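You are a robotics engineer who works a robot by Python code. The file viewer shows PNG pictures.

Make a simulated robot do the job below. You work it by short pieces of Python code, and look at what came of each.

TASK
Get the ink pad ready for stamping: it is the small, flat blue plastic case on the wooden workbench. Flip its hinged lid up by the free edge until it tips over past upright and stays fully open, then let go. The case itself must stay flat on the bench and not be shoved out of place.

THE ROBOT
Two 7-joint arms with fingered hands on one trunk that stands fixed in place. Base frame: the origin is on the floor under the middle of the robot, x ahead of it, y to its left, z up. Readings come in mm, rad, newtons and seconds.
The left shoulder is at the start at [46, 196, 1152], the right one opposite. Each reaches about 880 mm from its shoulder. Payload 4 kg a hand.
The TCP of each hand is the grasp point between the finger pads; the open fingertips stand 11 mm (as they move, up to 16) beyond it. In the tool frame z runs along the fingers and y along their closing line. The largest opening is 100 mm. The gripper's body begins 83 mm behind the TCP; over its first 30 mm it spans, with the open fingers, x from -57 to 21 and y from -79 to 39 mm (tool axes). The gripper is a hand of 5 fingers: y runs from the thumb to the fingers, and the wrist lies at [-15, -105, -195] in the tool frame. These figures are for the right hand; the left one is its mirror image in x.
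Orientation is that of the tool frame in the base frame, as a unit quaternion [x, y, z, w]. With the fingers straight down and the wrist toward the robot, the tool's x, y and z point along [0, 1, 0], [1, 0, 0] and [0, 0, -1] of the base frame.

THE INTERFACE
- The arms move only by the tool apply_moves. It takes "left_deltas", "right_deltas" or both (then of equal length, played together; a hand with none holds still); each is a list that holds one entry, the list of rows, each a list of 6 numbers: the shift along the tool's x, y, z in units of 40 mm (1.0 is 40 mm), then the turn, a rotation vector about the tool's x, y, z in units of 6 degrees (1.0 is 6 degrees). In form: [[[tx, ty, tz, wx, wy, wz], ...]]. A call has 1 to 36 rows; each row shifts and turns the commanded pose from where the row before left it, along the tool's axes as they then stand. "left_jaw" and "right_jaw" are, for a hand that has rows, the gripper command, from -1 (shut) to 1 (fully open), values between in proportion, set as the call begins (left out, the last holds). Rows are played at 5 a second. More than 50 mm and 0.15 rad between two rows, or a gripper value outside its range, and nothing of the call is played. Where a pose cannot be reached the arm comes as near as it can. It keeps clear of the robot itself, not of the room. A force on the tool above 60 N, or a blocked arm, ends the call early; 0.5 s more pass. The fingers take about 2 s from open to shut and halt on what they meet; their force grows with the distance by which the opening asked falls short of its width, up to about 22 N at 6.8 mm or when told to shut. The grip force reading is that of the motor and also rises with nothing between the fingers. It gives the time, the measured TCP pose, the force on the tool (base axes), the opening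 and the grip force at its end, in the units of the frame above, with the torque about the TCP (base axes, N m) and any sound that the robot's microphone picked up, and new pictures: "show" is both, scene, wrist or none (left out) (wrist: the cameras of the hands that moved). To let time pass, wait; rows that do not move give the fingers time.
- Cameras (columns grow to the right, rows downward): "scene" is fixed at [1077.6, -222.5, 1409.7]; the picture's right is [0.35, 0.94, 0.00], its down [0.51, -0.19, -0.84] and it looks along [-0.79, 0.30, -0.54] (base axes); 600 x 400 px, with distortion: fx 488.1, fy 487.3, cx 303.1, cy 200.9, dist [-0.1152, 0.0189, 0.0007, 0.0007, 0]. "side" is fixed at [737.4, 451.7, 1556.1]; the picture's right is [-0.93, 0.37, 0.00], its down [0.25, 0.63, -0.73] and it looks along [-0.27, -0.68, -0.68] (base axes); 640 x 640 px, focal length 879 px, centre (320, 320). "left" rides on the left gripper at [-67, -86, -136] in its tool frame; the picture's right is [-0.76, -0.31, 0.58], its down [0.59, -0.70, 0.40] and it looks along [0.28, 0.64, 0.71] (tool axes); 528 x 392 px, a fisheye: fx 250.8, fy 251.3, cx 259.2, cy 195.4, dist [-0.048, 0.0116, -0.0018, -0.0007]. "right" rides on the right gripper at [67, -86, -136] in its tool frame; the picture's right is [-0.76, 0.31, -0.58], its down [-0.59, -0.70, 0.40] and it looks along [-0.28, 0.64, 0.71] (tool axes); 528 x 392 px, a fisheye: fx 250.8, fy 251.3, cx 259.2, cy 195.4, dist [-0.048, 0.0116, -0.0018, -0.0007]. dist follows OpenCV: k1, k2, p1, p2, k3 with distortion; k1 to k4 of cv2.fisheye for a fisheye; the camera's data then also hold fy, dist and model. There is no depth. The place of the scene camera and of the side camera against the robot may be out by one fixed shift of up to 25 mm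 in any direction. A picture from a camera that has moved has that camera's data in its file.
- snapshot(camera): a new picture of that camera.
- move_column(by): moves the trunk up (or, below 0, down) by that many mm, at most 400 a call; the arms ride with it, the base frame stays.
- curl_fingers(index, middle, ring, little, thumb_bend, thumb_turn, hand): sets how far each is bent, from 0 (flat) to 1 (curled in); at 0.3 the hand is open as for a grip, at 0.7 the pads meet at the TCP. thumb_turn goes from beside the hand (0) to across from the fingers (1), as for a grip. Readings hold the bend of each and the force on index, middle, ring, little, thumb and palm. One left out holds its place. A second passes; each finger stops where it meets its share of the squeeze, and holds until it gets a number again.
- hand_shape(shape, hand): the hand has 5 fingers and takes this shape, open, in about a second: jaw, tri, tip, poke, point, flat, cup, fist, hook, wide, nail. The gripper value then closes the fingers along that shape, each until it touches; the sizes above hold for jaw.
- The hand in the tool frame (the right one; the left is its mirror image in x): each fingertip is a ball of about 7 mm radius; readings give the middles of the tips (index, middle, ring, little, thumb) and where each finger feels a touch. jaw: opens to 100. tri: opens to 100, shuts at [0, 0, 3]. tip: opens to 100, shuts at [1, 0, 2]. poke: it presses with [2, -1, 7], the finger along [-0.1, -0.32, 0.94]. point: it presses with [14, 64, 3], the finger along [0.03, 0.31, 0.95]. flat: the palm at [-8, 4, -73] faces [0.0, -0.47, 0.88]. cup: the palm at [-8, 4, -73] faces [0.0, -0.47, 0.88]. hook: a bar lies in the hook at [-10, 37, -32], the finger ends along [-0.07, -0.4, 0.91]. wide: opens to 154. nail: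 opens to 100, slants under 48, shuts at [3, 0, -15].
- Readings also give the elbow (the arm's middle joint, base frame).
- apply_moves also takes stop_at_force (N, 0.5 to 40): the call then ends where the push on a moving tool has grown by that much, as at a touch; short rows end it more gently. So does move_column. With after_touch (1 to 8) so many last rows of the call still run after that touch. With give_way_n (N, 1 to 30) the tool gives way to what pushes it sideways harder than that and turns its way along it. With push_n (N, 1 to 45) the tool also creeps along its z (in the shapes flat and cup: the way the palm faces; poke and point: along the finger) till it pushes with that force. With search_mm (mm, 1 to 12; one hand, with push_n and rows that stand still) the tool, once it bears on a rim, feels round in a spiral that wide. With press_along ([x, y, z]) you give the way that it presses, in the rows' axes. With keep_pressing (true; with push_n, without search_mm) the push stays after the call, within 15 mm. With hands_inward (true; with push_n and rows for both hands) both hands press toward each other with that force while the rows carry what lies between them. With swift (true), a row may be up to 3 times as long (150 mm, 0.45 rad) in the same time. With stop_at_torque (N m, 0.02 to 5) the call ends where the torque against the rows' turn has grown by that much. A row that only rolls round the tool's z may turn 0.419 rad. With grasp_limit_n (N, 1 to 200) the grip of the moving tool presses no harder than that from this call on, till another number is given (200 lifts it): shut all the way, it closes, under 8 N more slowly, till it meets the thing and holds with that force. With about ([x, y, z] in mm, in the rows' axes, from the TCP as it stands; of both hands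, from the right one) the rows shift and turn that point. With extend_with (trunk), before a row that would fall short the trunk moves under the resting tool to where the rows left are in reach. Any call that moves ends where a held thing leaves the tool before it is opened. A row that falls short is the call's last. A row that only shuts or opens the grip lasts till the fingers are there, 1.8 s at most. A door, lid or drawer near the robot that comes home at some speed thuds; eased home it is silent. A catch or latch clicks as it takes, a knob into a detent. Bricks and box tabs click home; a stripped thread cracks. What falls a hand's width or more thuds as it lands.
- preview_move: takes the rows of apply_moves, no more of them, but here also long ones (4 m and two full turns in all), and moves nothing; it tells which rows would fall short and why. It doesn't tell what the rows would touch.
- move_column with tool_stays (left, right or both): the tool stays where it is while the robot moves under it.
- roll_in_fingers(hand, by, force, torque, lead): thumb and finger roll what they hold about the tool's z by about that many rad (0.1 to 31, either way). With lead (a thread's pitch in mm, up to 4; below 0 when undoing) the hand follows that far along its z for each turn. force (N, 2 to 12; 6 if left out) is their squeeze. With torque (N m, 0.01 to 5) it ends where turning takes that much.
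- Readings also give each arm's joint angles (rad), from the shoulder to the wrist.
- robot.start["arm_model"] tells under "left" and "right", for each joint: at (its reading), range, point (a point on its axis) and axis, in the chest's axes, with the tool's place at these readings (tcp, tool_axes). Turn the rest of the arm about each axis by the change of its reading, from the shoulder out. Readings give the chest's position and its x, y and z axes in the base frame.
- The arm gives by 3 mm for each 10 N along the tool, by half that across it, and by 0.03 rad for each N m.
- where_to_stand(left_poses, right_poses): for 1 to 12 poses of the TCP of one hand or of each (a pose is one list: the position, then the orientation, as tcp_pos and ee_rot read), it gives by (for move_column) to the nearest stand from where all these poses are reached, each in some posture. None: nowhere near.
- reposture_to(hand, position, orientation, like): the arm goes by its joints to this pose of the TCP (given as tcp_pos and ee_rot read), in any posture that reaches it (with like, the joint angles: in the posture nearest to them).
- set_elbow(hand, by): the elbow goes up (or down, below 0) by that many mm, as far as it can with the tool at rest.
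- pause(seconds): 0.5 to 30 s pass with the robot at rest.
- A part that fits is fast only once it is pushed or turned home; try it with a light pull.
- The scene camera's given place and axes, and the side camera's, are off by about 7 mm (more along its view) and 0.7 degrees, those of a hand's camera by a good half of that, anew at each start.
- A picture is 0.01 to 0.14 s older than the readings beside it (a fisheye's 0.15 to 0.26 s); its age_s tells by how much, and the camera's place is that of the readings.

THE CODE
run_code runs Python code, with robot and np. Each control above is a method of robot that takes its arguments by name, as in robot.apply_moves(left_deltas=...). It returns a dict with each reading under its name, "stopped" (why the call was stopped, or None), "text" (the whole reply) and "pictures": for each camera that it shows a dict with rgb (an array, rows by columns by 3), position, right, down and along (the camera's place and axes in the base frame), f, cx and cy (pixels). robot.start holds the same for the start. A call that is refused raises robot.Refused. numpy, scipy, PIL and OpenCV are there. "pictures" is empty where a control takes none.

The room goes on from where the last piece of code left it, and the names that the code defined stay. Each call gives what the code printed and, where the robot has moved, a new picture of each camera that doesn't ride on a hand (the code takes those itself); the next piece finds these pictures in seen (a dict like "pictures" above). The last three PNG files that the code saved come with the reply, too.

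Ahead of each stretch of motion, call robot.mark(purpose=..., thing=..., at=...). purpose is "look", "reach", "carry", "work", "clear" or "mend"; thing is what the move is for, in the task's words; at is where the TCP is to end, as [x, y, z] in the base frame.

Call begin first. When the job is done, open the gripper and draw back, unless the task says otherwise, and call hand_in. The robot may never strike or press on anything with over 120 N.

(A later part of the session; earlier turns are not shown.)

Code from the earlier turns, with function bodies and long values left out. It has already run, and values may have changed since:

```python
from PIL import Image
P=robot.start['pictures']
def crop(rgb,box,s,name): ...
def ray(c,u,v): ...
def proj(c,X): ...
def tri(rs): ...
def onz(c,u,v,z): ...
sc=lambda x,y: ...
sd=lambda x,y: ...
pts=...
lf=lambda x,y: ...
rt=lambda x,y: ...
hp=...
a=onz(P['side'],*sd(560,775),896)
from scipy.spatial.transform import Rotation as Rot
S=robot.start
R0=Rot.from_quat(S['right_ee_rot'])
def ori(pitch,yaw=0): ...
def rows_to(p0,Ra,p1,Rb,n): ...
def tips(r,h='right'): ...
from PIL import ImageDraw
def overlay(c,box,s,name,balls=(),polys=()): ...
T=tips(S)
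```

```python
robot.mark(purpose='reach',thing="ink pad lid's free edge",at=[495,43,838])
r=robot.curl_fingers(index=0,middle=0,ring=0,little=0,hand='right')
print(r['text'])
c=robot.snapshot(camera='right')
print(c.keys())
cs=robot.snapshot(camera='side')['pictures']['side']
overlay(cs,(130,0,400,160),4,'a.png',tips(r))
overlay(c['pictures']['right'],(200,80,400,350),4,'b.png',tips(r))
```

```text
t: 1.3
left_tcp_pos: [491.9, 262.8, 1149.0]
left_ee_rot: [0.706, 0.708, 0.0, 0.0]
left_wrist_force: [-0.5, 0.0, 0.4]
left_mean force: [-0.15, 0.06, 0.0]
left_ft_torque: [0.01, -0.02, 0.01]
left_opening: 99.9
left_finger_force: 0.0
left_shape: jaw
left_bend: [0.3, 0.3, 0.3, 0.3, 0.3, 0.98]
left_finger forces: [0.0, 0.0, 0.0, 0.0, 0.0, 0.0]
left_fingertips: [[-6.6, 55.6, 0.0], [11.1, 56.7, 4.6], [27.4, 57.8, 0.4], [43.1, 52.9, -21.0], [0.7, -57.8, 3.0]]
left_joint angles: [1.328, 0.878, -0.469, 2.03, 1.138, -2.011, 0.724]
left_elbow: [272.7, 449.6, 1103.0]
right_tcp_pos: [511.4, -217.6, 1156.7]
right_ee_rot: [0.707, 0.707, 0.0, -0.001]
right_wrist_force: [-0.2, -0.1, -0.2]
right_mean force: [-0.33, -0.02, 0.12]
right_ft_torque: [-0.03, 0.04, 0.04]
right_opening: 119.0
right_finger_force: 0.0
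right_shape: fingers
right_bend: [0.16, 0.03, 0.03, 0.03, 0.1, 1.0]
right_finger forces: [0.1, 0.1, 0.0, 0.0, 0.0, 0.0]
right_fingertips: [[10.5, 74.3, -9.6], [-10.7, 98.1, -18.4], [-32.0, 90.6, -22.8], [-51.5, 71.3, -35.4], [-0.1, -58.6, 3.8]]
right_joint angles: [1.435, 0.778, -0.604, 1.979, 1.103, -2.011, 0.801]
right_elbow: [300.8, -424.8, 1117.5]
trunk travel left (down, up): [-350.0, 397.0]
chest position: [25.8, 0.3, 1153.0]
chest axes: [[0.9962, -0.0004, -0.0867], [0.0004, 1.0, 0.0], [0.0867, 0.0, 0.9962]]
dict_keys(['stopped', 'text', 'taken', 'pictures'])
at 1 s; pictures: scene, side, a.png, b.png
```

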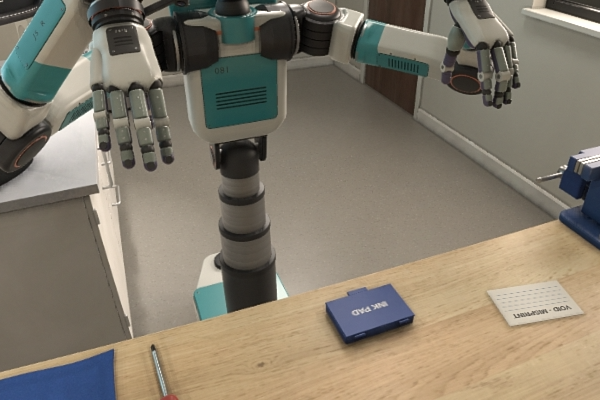

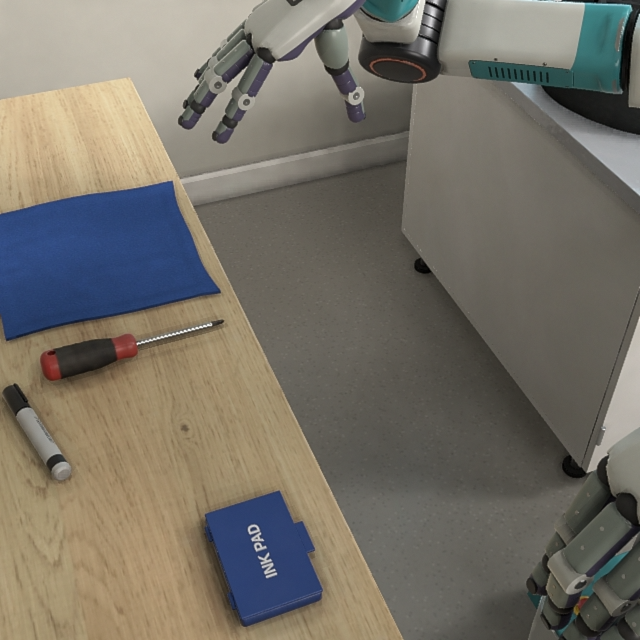

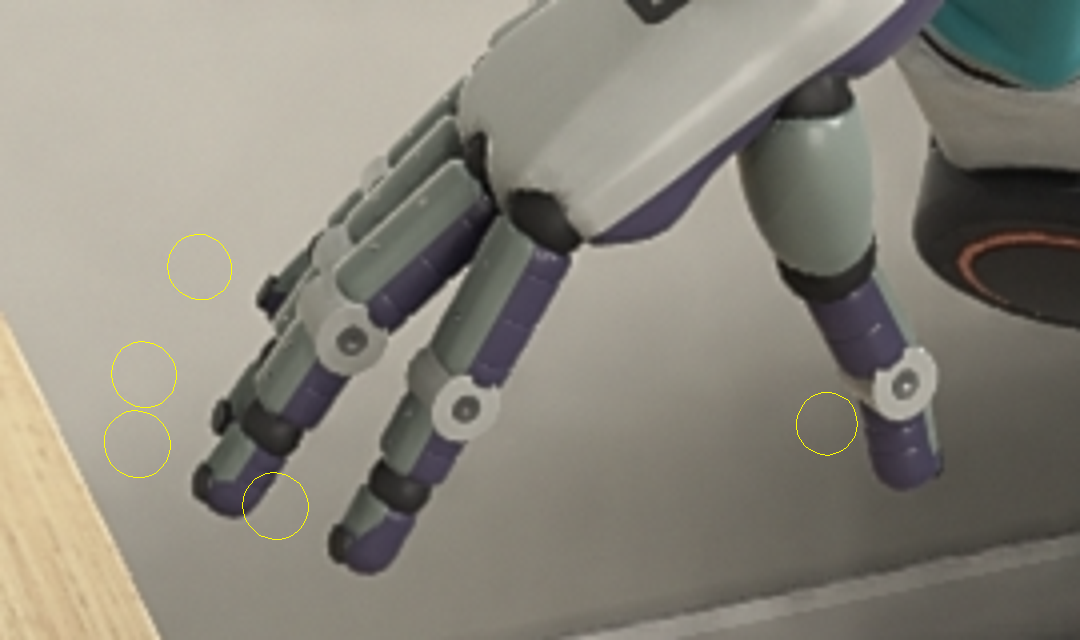

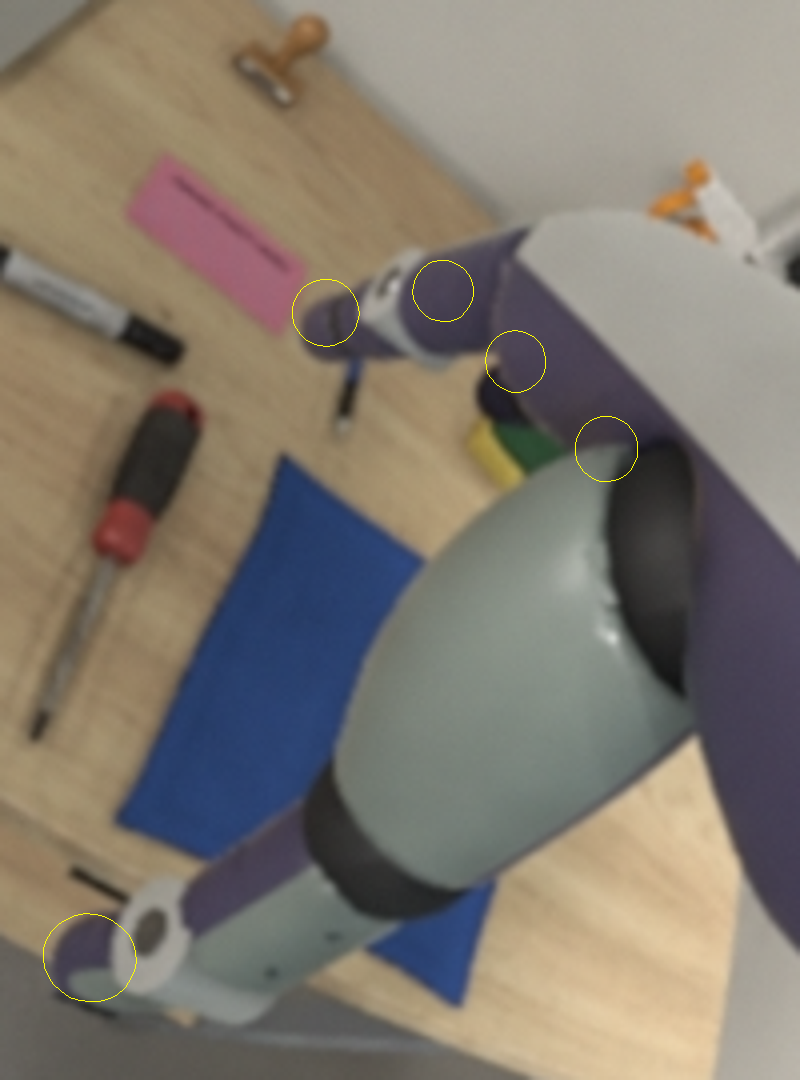

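```python
print(robot.preview_move(right_deltas=[[[0,0,0,0,0,0]]])['text'])
print(tips(r).round(1))
print(c['text'],c['taken'])
crop(seen['scene']['rgb'],(70,40,200,190),6,'a.png')
```

```text
every row is in reach
right fingertips at the last pose, as now bent (base frame): [[586.0, -209.0, 1166.0], [610.0, -230.0, 1174.0], [603.0, -251.0, 1179.0], [583.0, -271.0, 1192.0], [453.0, -219.0, 1153.0]]
[[ 585.7 -207.1 1166.2]
 [ 609.5 -228.3 1174.9]
 [ 602.  -249.6 1179.3]
 [ 582.7 -269.1 1191.9]
 [ 452.8 -217.7 1153. ]]
taken
at 1 s; pictures: scene, side, a.png
```

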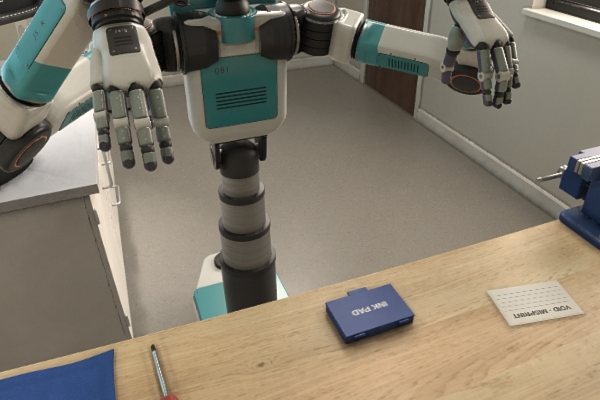

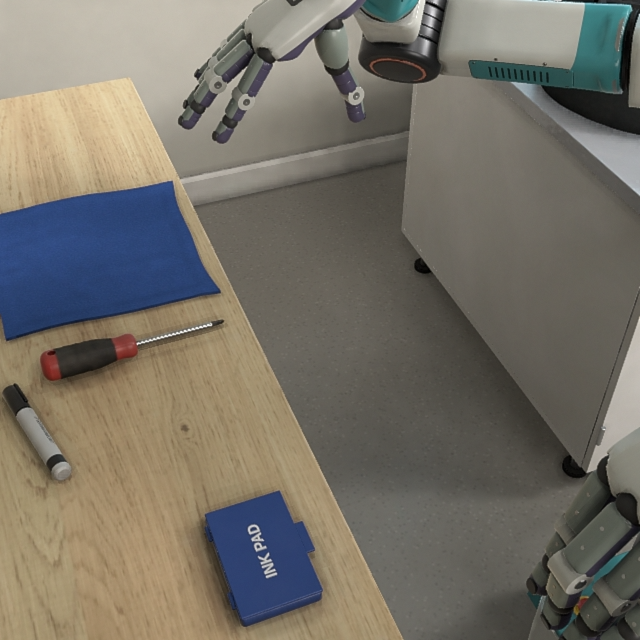

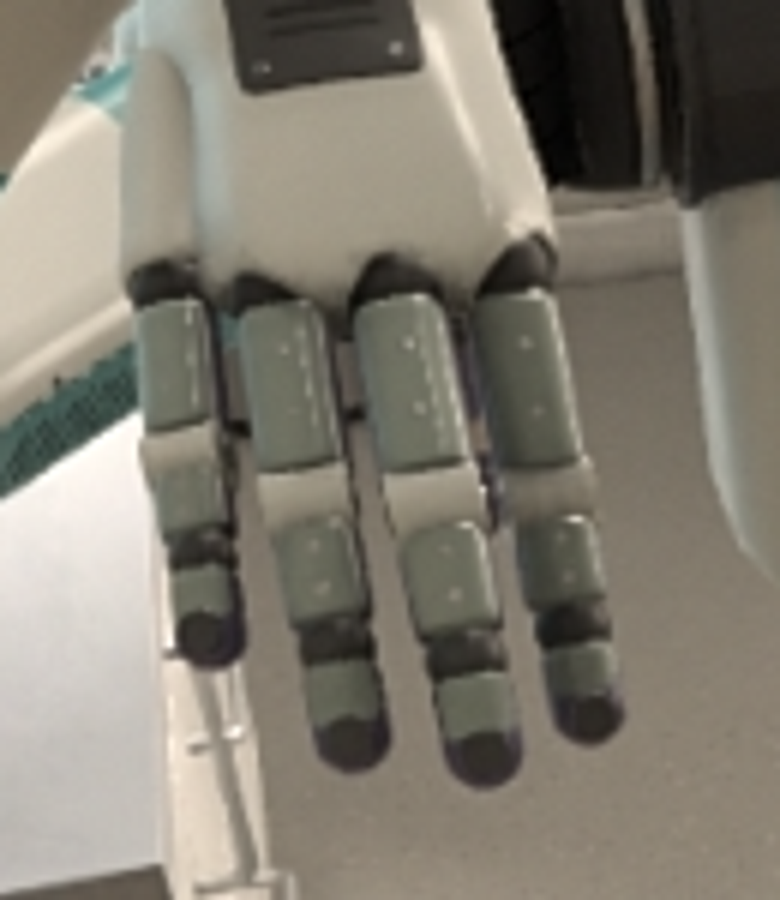

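```python
r=robot.hand_shape(shape='flat',hand='right')
print('\n'.join(l for l in r['text'].split('\n') if not l.startswith('left')))
c=robot.snapshot(camera='right')['pictures']['right']
cs=robot.snapshot(camera='side')['pictures']['side']
overlay(cs,(130,0,400,160),4,'a.png',tips(r))
overlay(c,(150,60,400,300),4,'b.png',tips(r))
```

```text
t: 2.2
right_tcp_pos: [511.4, -217.6, 1156.7]
right_ee_rot: [0.708, 0.707, 0.0, -0.001]
right_wrist_force: [-0.6, 0.0, 0.4]
right_ft_torque: [0.01, -0.02, -0.02]
right_opening: 0.0
right_finger_force: 0.1
right_shape: flat
right_bend: [0.0, 0.0, 0.0, 0.01, 0.7, 0.14]
right_finger forces: [0.1, 0.0, 0.0, 0.1, 0.0, 0.1]
right_fingertips: [[12.0, 91.8, -26.3], [-11.8, 101.7, -22.7], [-32.6, 93.0, -26.9], [-53.7, 72.5, -37.4], [49.6, 50.6, -41.7]]
right_joint angles: [1.435, 0.777, -0.604, 1.979, 1.103, -2.011, 0.801]
right_elbow: [304.1, -424.5, 1119.2]
trunk travel left (down, up): [-350.0, 397.0]
chest position: [25.8, 0.3, 1153.0]
chest axes: [[0.9962, -0.0004, -0.0867], [0.0004, 1.0, 0.0], [0.0867, 0.0, 0.9962]]
at 2 s; pictures: scene, side, a.png, b.png
```

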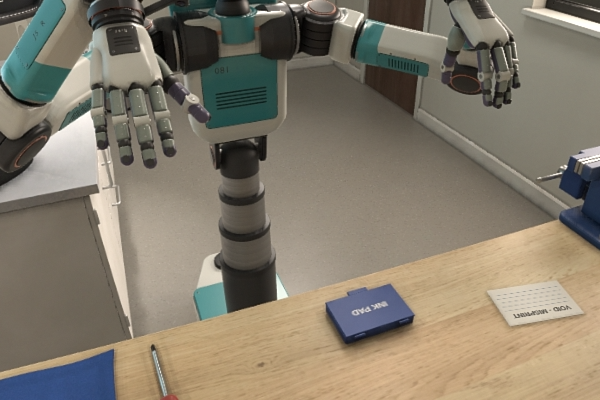

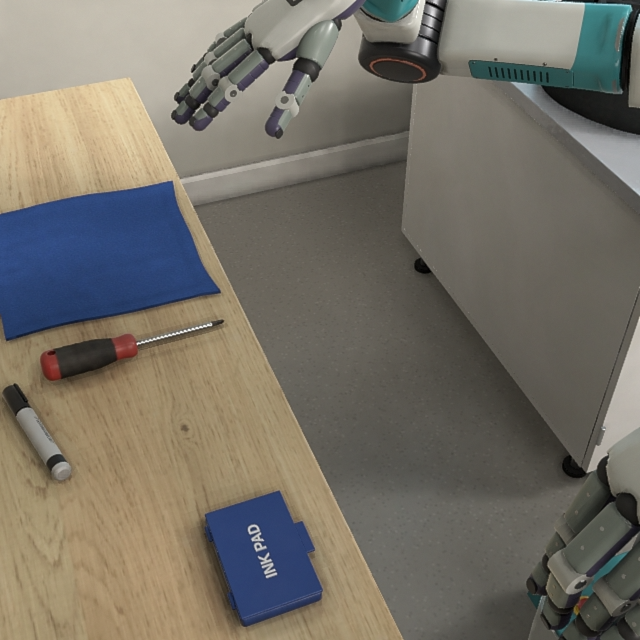

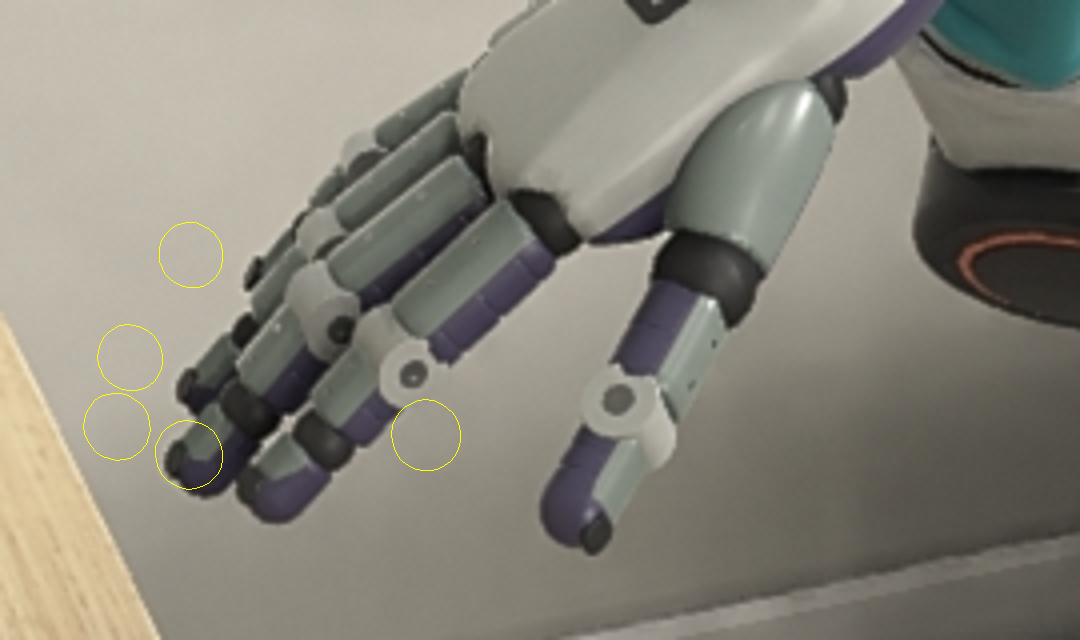

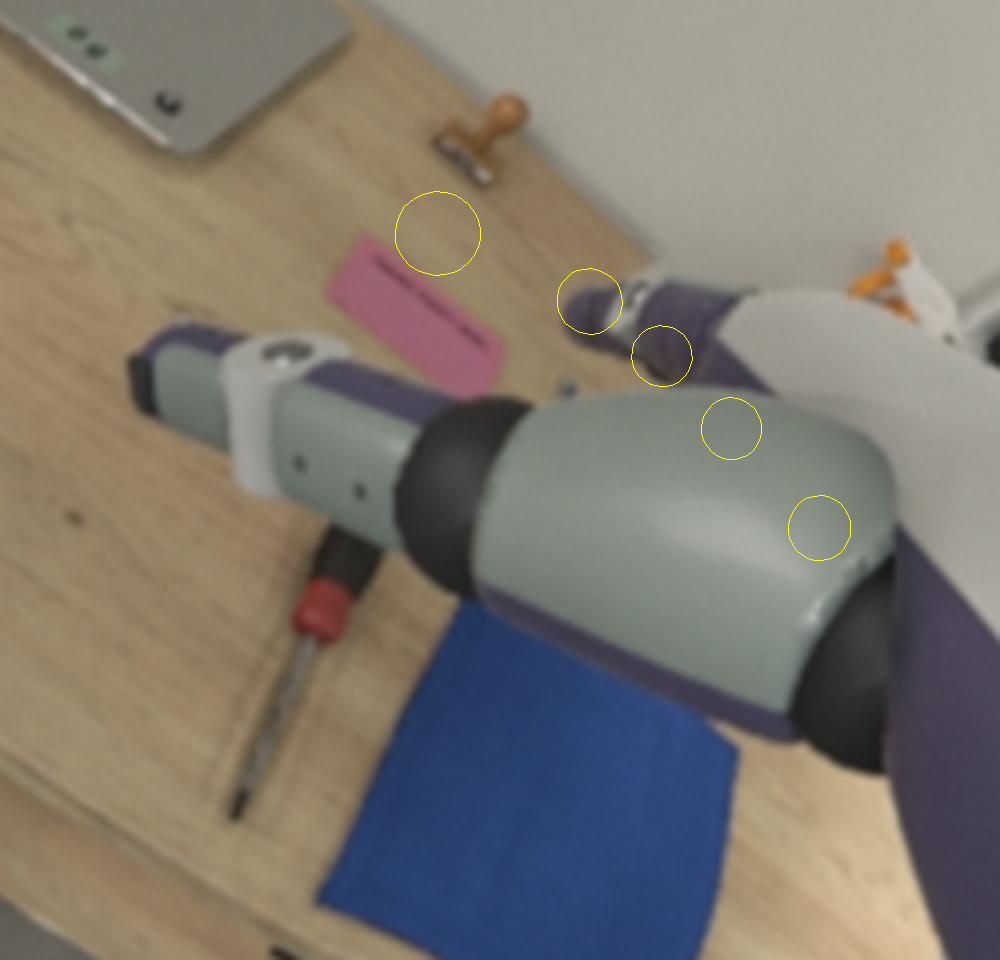

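```python
print(robot.preview_move(right_deltas=[[[0,0,0,0,0,0]]])['text'])
print(tips(r).round(1))
c=robot.snapshot(camera='right')['pictures']['right']
cs=robot.snapshot(camera='side')['pictures']['side']
overlay(cs,(130,0,400,160),4,'a.png',tips(r))
overlay(c,(150,60,400,300),4,'b.png',tips(r))
F=np.array(r['right_fingertips'])
for pitch in [10,15,20,25,30]:
    w=ori(pitch).apply(F-F[1]);print(pitch,w.round(1).tolist())
```

```text
every row is in reach
right fingertips at the last pose, as now bent (base frame): [[604.0, -207.0, 1182.0], [614.0, -230.0, 1179.0], [605.0, -252.0, 1183.0], [584.0, -273.0, 1194.0], [562.0, -170.0, 1198.0]]
[[ 603.3 -205.8 1182.9]
 [ 613.1 -229.6 1179.2]
 [ 604.4 -250.4 1183.4]
 [ 583.9 -271.5 1193.9]
 [ 562.1 -168.1 1198.4]]
10 [[-10.4, 23.8, 1.8], [0.0, 0.0, 0.0], [-9.3, -20.8, 2.6], [-31.3, -41.9, 9.4], [-53.6, 61.4, 9.8]]
15 [[-10.5, 23.8, 0.9], [0.0, 0.0, 0.0], [-9.5, -20.8, 1.8], [-32.0, -41.9, 6.6], [-54.3, 61.4, 5.1]]
20 [[-10.5, 23.8, -0.0], [0.0, 0.0, 0.0], [-9.6, -20.8, 1.0], [-32.5, -41.9, 3.8], [-54.5, 61.4, 0.4]]
25 [[-10.5, 23.8, -0.9], [0.0, 0.0, 0.0], [-9.7, -20.8, 0.1], [-32.7, -41.9, 1.0], [-54.3, 61.4, -4.4]]
30 [[-10.4, 23.8, -1.8], [0.0, 0.0, 0.0], [-9.6, -20.8, -0.7], [-32.6, -41.9, -1.9], [-53.8, 61.4, -9.1]]
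at 2 s; pictures: scene, side, a.png, b.png
```

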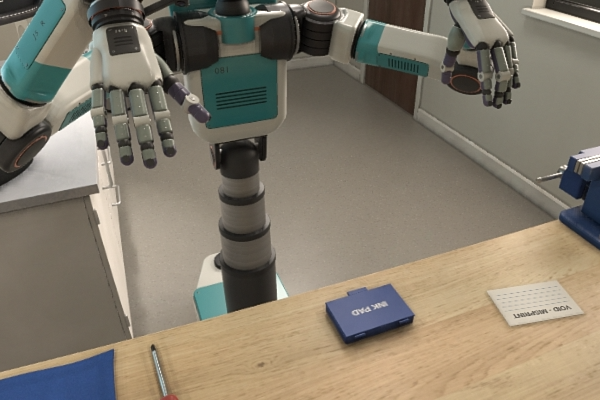

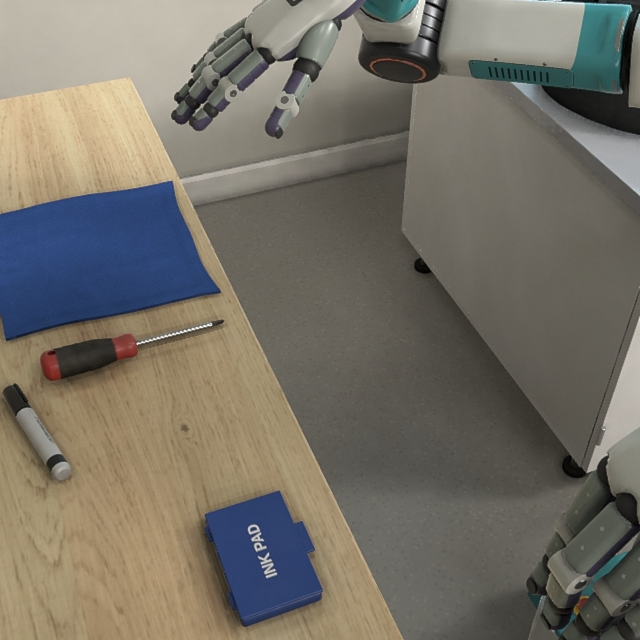

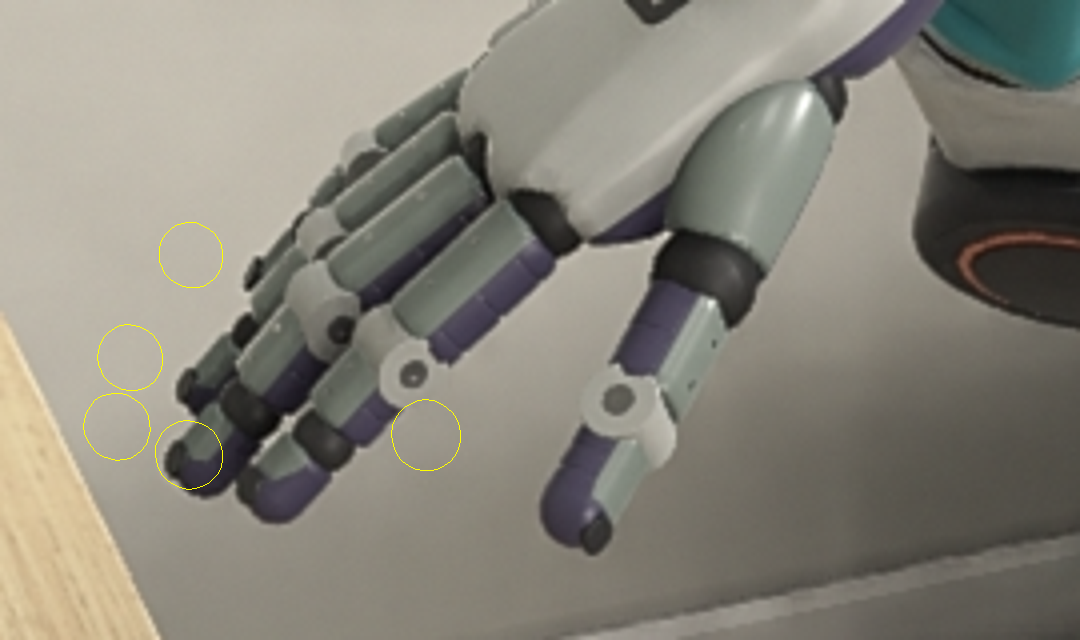

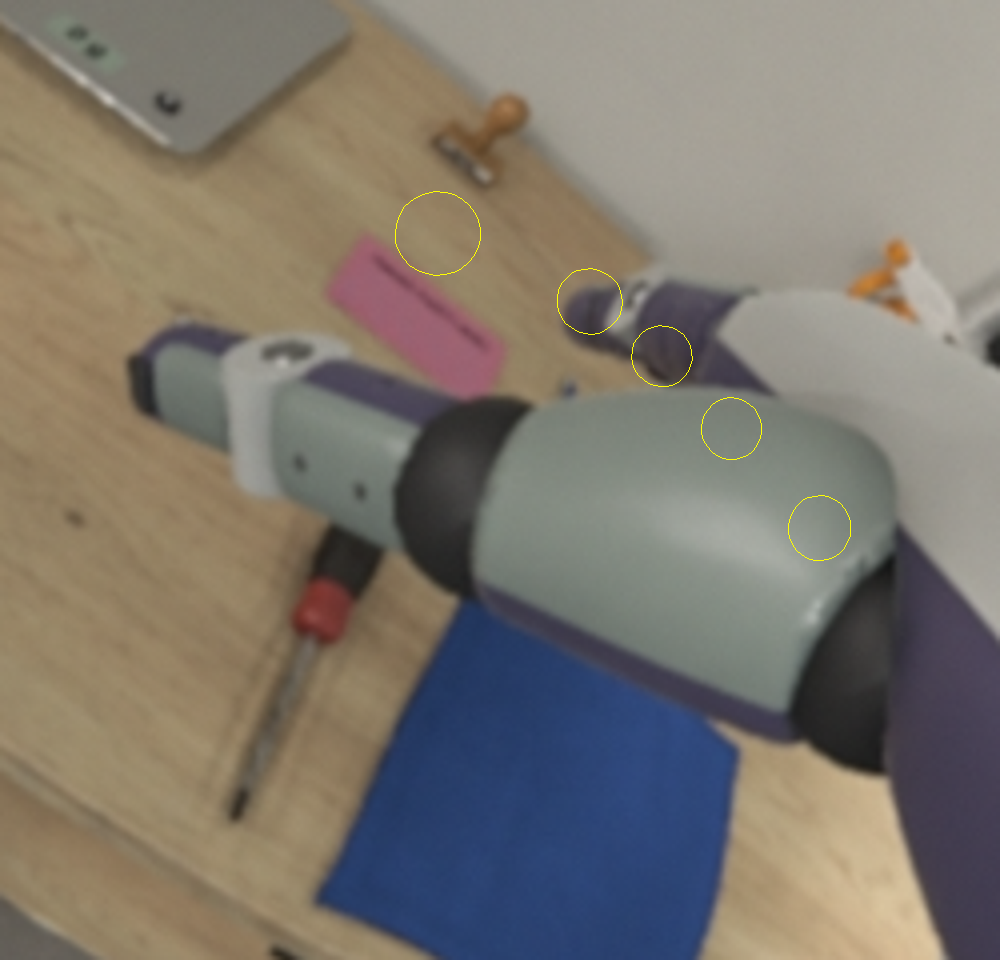

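```python
TIP=np.array([-11.8,101.7,-22.7])
def ori(pitch,yaw=0,roll=0):
    return Rot.from_euler('z',yaw,degrees=True)*Rot.from_euler('x',roll,degrees=True)*Rot.from_euler('y',-pitch,degrees=True)*Rot.from_matrix(np.array([[0,1,0],[1,0,0],[0,0,-1]]).T)
cmd={'p':np.array(r['right_tcp_pos']),'R':Rot.from_quat(r['right_ee_rot'])}
def mkrows(poses):
    p,R=cmd['p'],cmd['R'];rows=[]
    for q,Rn in poses:
        rows.append([float(x) for x in list(R.inv().apply(q-p)/40)+list(np.degrees((R.inv()*Rn).as_rotvec())/6)]);p,R=q,Rn
    return rows
def line(tip1,R1,n,ease=True):
    t0=cmd['p']+cmd['R'].apply(TIP);rv=(cmd['R'].inv()*R1).as_rotvec();out=[]
    for i in range(1,n+1):
        s=i/n
        if ease:s=.5-.5*np.cos(np.pi*s)
        R=cmd['R']*Rot.from_rotvec(rv*s);out.append((t0+(np.array(tip1)-t0)*s-R.apply(TIP),R))
    return out
def rep(r):
    print('stopped:',r['stopped']);print('\n'.join(l for l in r['text'].split('\n') if not l.startswith(('left','chest','trunk'))));print('tips',tips(r).round(1).tolist())
def go(poses,**kw):
    r=robot.apply_moves(right_deltas=[mkrows(poses)],**kw)
    if r['stopped']: cmd['p'],cmd['R']=np.array(r['right_tcp_pos']),Rot.from_quat(r['right_ee_rot'])
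    else: cmd['p'],cmd['R']=poses[-1]
    rep(r);return r
RW=ori(22,0,1)
ps=line([572,32,912],RW,14)
pv=robot.preview_move(right_deltas=[mkrows(ps)])['text'];print(pv)
if pv.startswith('every'):
    robot.mark(purpose='reach',thing="ink pad lid's free edge",at=ps[-1][0].round().tolist())
    r1=r=go(ps)
    C1={k:robot.snapshot(camera=k)['pictures'][k] for k in ['right','left','side','scene']}
    overlay(C1['right'],(0,0,528,392),2,'a.png',tips(r))
    overlay(C1['side'],(190,440,440,640),5,'b.png',tips(r))
    overlay(C1['scene'],(270,210,430,360),7,'c.png',tips(r))
```

```text
every row is in reach
right fingertips at the last pose, as now bent (base frame): [[562.0, 54.0, 911.0], [573.0, 31.0, 912.0], [563.0, 9.0, 912.0], [539.0, -12.0, 914.0], [517.0, 91.0, 911.0]]
stopped: None
t: 6.1
right_tcp_pos: [487.1, 44.6, 854.1]
right_ee_rot: [0.695, 0.692, 0.141, 0.13]
right_wrist_force: [-0.1, 0.1, -0.2]
right_ft_torque: [-0.02, 0.0, 0.0]
right_opening: 0.0
right_finger_force: 0.1
right_shape: flat
right_bend: [0.0, 0.0, 0.0, 0.0, 0.7, 0.0]
right_finger forces: [0.0, 0.0, 0.0, 0.0, 0.0, 0.0]
right_fingertips: [[12.6, 93.1, -27.7], [-11.8, 101.7, -22.7], [-33.5, 93.0, -26.0], [-54.6, 72.8, -39.2], [39.6, 55.9, -44.7]]
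right_joint angles: [1.07, 0.367, -1.513, 2.093, -0.026, -1.716, 1.529]
right_elbow: [319.2, -291.7, 969.3]
right joints allow a turn about the tool's z of: [1.047, -1.745]
tips [[562.9, 56.1, 915.0], [572.8, 31.7, 913.2], [563.4, 10.1, 912.6], [539.7, -11.1, 916.9], [522.1, 83.1, 917.2]]
at 6 s; pictures: scene, side, a.png, b.png, c.png
```

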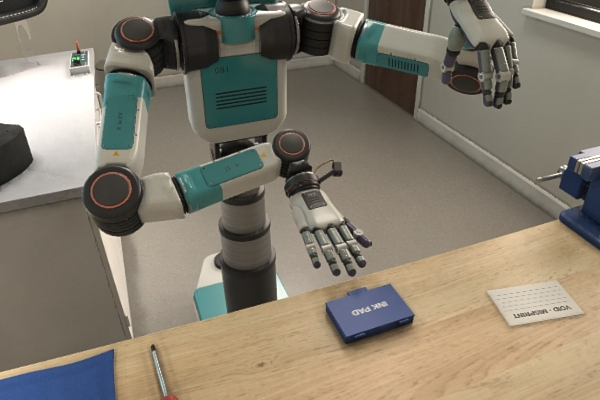

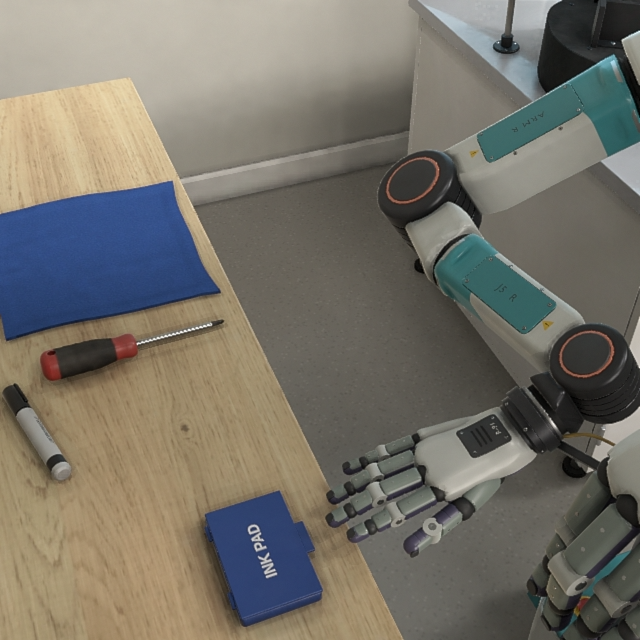

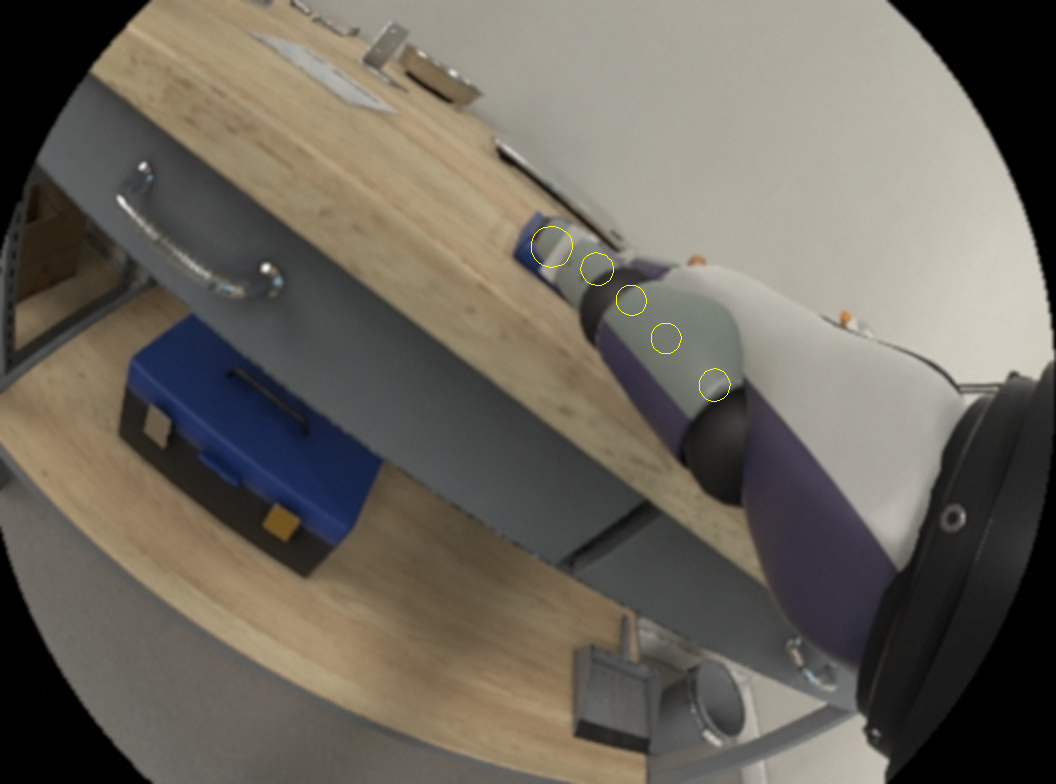

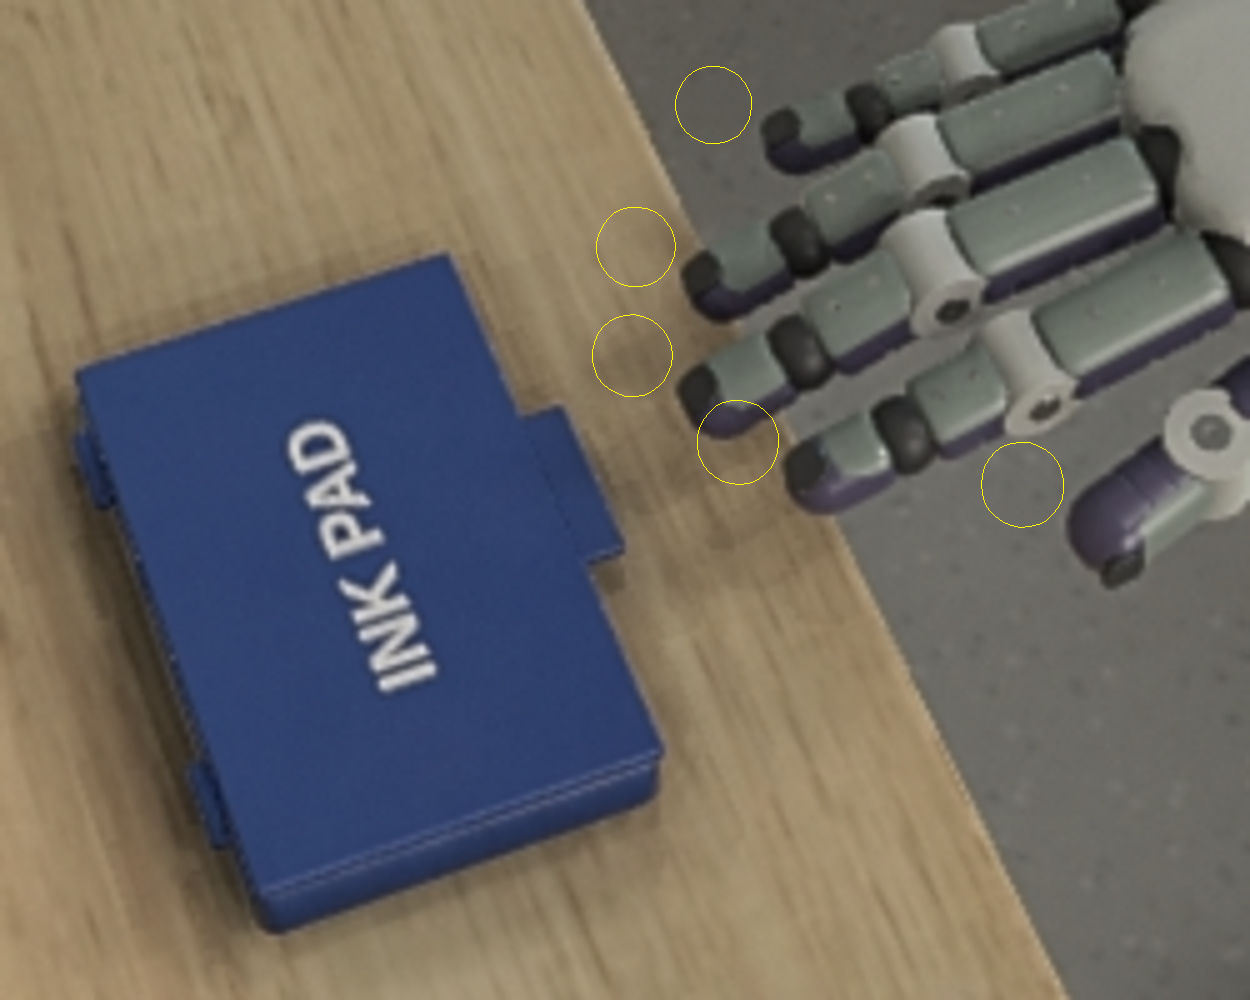

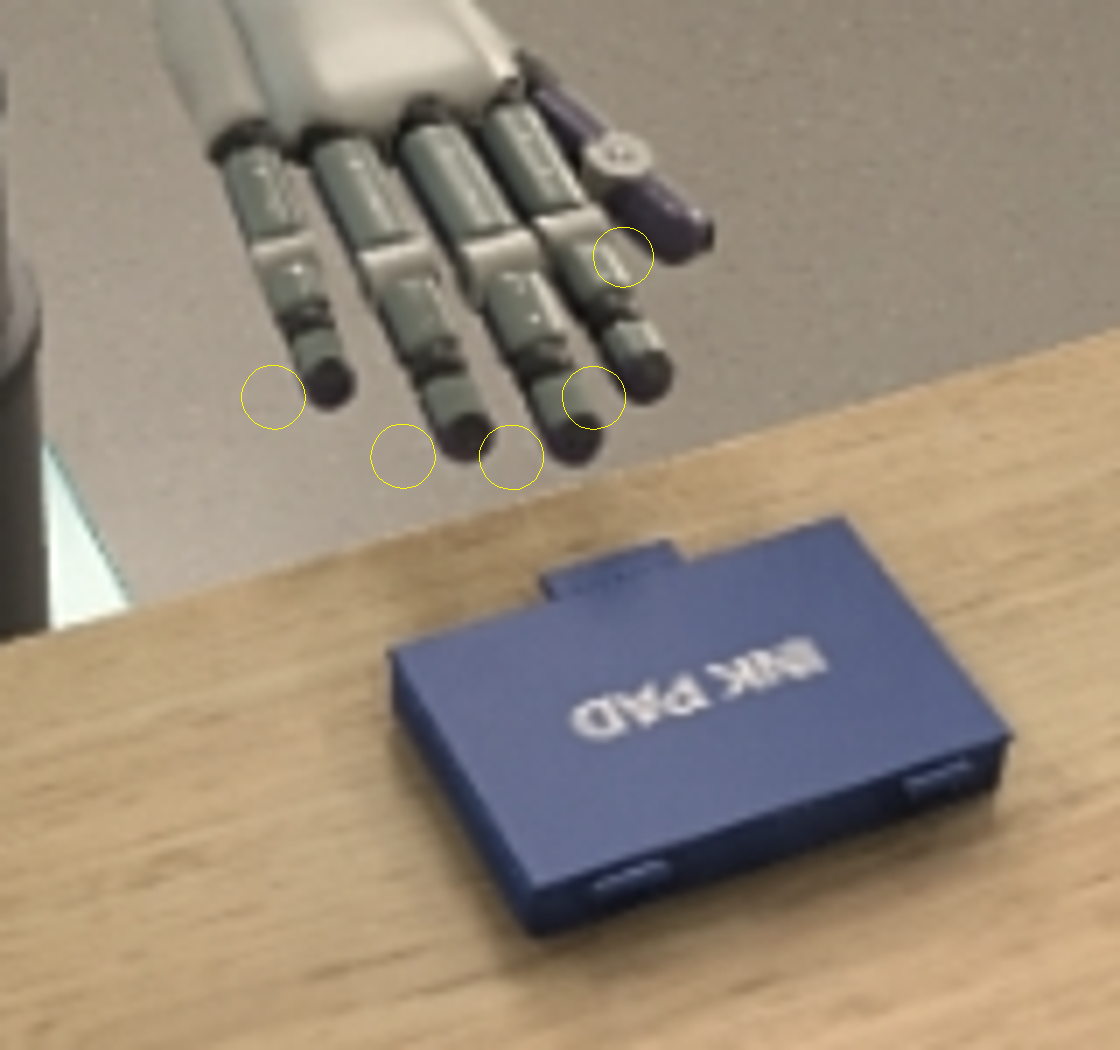

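```python
from scipy.optimize import least_squares
def adj(c,x):
    R=Rot.from_rotvec(x[3:6]);d=dict(c);d['position']=c['position']+x[:3]
    for k in ['right','down','along']:d[k]=R.apply(c[k])
    return d
def px(box,s):return lambda x,y:(box[0]+x/s-.5,box[1]+y/s-.5)
s5=px((190,440),5);c7=px((270,210),7);s6=px((200,40),6);s4=px((130,0),4)
T1=tips(r1);T0=tips(S)
obs=[('side',T1[i],s5(*p),1.) for i,p in enumerate([(826,473),(721,397),(723,280),(801,135),(1109,527)])]
obs+=[('scene',T1[i],c7(*p),1.) for i,p in enumerate([(642,372),(574,433),(464,431),(326,378),(678,235)])]
obs+=[('side',T0[0],s6(240,588),1.5),('side',T0[4],s6(930,450),1.5)]
obs+=[('right',T0[i],px((200,150),5)(*p),1.) for i,p in enumerate([(380,157),(445,226),(528,268)])]
obs+=[('left',tips(S,'left')[i],px((180,130),5)(*p),1.) for i,p in enumerate([(341,268),(280,332),(189,372)])]
def padpts(q):
    x,y,z,yaw,w,d,tw,tl=q
    L={'nearR':(0,-w/2),'nearL':(0,w/2),'farL':(d,w/2),'farR':(d,-w/2),'tabR':(-tl,-tw/2),'tabL':(-tl,tw/2),'tabbR':(0,-tw/2),'tabbL':(0,tw/2)}
    R=Rot.from_euler('z',yaw)
    return {k:np.array([x,y,z])+R.apply([a,b,0]) for k,(a,b) in L.items()}
names=['scene','side','left','right']
def res(v):
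    cams={n:adj(P[n],v[6*i:6*i+6]) for i,n in enumerate(names)};sh=v[24:27];pp=padpts(v[27:]);e=[]
    for k,(a,b) in pts.items():
        e+=list((proj(cams['scene'],pp[k])[0]-a)/.5)+list((proj(cams['side'],pp[k])[0]-b)/.5)
    for k,(a,b) in hp.items():
        e+=list((proj(cams['left'],pp[k])[0]-a)/.7)+list((proj(cams['right'],pp[k])[0]-b)/.7)
    for n,X,u,sg in obs:e+=list((proj(cams[n],X)[0]-u)/sg)
    for i in range(2):e+=list((v[6*i:6*i+3]-sh)/5)+list(v[6*i+3:6*i+6]/.009)
    for i in range(2,4):e+=list(v[6*i:6*i+3]/2.5)+list(v[6*i+3:6*i+6]/.005)
    e+=list(sh/15);return np.array(e)
v0=np.r_[np.zeros(27),607,32,894,0,110,72,32,8]
sol=least_squares(res,v0,x_scale='jac');v=sol.x
cov=np.linalg.inv(sol.jac.T@sol.jac)
print(v[:27].round(3));print(v[27:].round(3),np.sqrt(np.diag(cov))[27:].round(2),np.sqrt(np.mean(sol.fun**2)))
CAL={n:v[6*i:6*i+6] for i,n in enumerate(names)};PAD=v[27:].copy();PP=padpts(PAD)
for k in PP:print(k,PP[k].round(1))
cs=adj(P['side'],CAL['side']);cc=adj(P['scene'],CAL['scene'])
def ony(c,uv,y):
    o,d=ray(c,*uv);return o+d*(y-o[1])/d[1]
def onx(c,uv,x):
    o,d=ray(c,*uv);return o+d*(x-o[0])/d[0]
b10=px((225,560),10)
for p_ in [(600,425),(600,452),(600,523)]:print(ony(cs,b10(*p_),PP['nearL'][1]-.3).round(1))
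b11=px((320,295),11)
for p_ in [(650,342),(650,432)]:print(onx(cc,b11(*p_),PP['farL'][0]).round(1))
print('hinge',tri([ray(cs,*sd(108,352)),ray(cc,*sc(402,524))]),tri([ray(cs,*sd(247,757)),ray(cc,*sc(753,408))]))
print('edge',onz(cs,*s5(840,525),PAD[2]-16).round(1))
crop(P['side']['rgb'],(290,515,325,570),16,'a.png')
```

```text
[ 2.5080e+00 -9.9560e+00  3.3850e+00 -1.1000e-02  0.0000e+00 -1.0000e-03
  8.0160e+00 -6.1180e+00  1.0316e+01  2.0000e-03 -3.0000e-03  1.0000e-02
 -1.9800e+00  3.6400e-01  2.1910e+00 -4.0000e-03  1.0000e-03 -2.0000e-03
  7.8000e-02  1.7730e+00 -2.9630e+00 -1.0000e-03  1.0000e-03  2.0000e-03
  4.9850e+00 -7.6140e+00  6.4900e+00]
[6.04093e+02 3.02470e+01 8.97411e+02 6.00000e-03 1.09192e+02 7.13770e+01
 3.16160e+01 7.72400e+00] [0.47 0.51 0.8  0.   0.5  0.39 0.44 0.35] 0.552579185669098
nearR [604.4 -24.3 897.4]
nearL [603.8  84.8 897.4]
farL [675.2  85.2 897.4]
farR [675.8 -24.  897.4]
tabR [596.5  14.4 897.4]
tabL [596.3  46.  897.4]
tabbR [604.2  14.4 897.4]
tabbL [604.   46.1 897.4]
[637.8  84.5 898.3]
[637.9  84.5 894. ]
[638.3  84.5 882.6]
[675.2  27.2 898.2]
[675.2  28.8 880.7]
hinge (array([679.05380455,  -4.09079733, 896.36532766]), [np.float64(0.36432356774504143), np.float64(0.364323567745017)]) (array([678.6346237 ,  65.76988511, 896.21874754]), [np.float64(0.24428512736583277), np.float64(0.2442851273657939)])
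edge [555.1  46.2 881.4]
at 6 s; pictures: a.png
```

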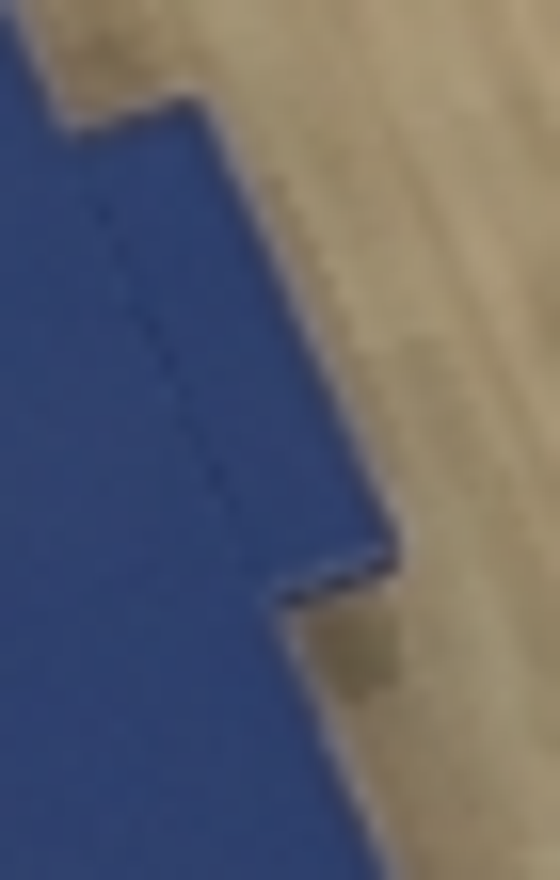

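```python
ps=line([583,30.5,892],RW,6)
p_,R_=ps[-1]
ps+=[(p_+np.array([0,0,-.8*i]),R_) for i in range(1,11)]
robot.mark(purpose='reach',thing="ink pad lid's free edge",at=(p_+[0,0,-4]).round().tolist())
r2=r=go(ps,stop_at_force=1.2)
def look(r,phi=None):
    C={k:robot.snapshot(camera=k)['pictures'][k] for k in ['right','left','side','scene']}
    pl=[[PP[k] for k in ['nearR','tabbR','tabR','tabL','tabbL','nearL','farL','farR','nearR']]]
    overlay(adj(C['side'],CAL['side']),(150,450,390,640),5,'a.png',tips(r)[1:2],pl)
    overlay(adj(C['scene'],CAL['scene']),(300,235,440,375),7,'b.png',tips(r)[1:2],pl)
    overlay(adj(C['left'],CAL['left']),(360,85,490,215),7,'c.png',tips(r)[1:2],pl)
    return C
C2=look(r)
```

```text
stopped: stopped in row 16 (right hand): the force on the tool changed by as much as was asked; the commanded pose now lies on the row's line, as far along as the tool got
t: 10.0
right_tcp_pos: [497.9, 41.6, 826.9]
right_ee_rot: [0.695, 0.693, 0.143, 0.13]
right_wrist_force: [-0.7, -0.8, 1.4]
right_ft_torque: [0.0, -0.15, -0.05]
right_opening: 0.0
right_finger_force: 0.1
right_shape: flat
right_bend: [0.0, 0.0, 0.0, 0.0, 0.7, 0.0]
right_finger forces: [0.1, 0.9, 0.2, 0.0, 0.1, 0.1]
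right_fingertips: [[12.6, 93.1, -27.7], [-11.3, 101.6, -21.8], [-33.0, 93.3, -27.0], [-54.6, 72.8, -39.2], [39.6, 55.9, -44.7]]
right_touch: [-, [-11.3, 99.5, -16.5], -, -, -]
right_joint angles: [1.049, 0.377, -1.546, 2.028, -0.063, -1.641, 1.559]
right_elbow: [318.8, -294.6, 964.8]
right joints allow a turn about the tool's z of: [1.047, -1.745]
stopped in row 16 (right hand): the force on the tool changed by as much as was asked; the commanded pose now lies on the row's line, as far along as the tool got
tips [[573.6, 53.1, 888.0], [583.7, 29.3, 885.3], [574.1, 7.5, 886.6], [550.5, -14.1, 889.7], [532.7, 80.1, 890.2]]
at 10 s; pictures: scene, side, a.png, b.png, c.png
```

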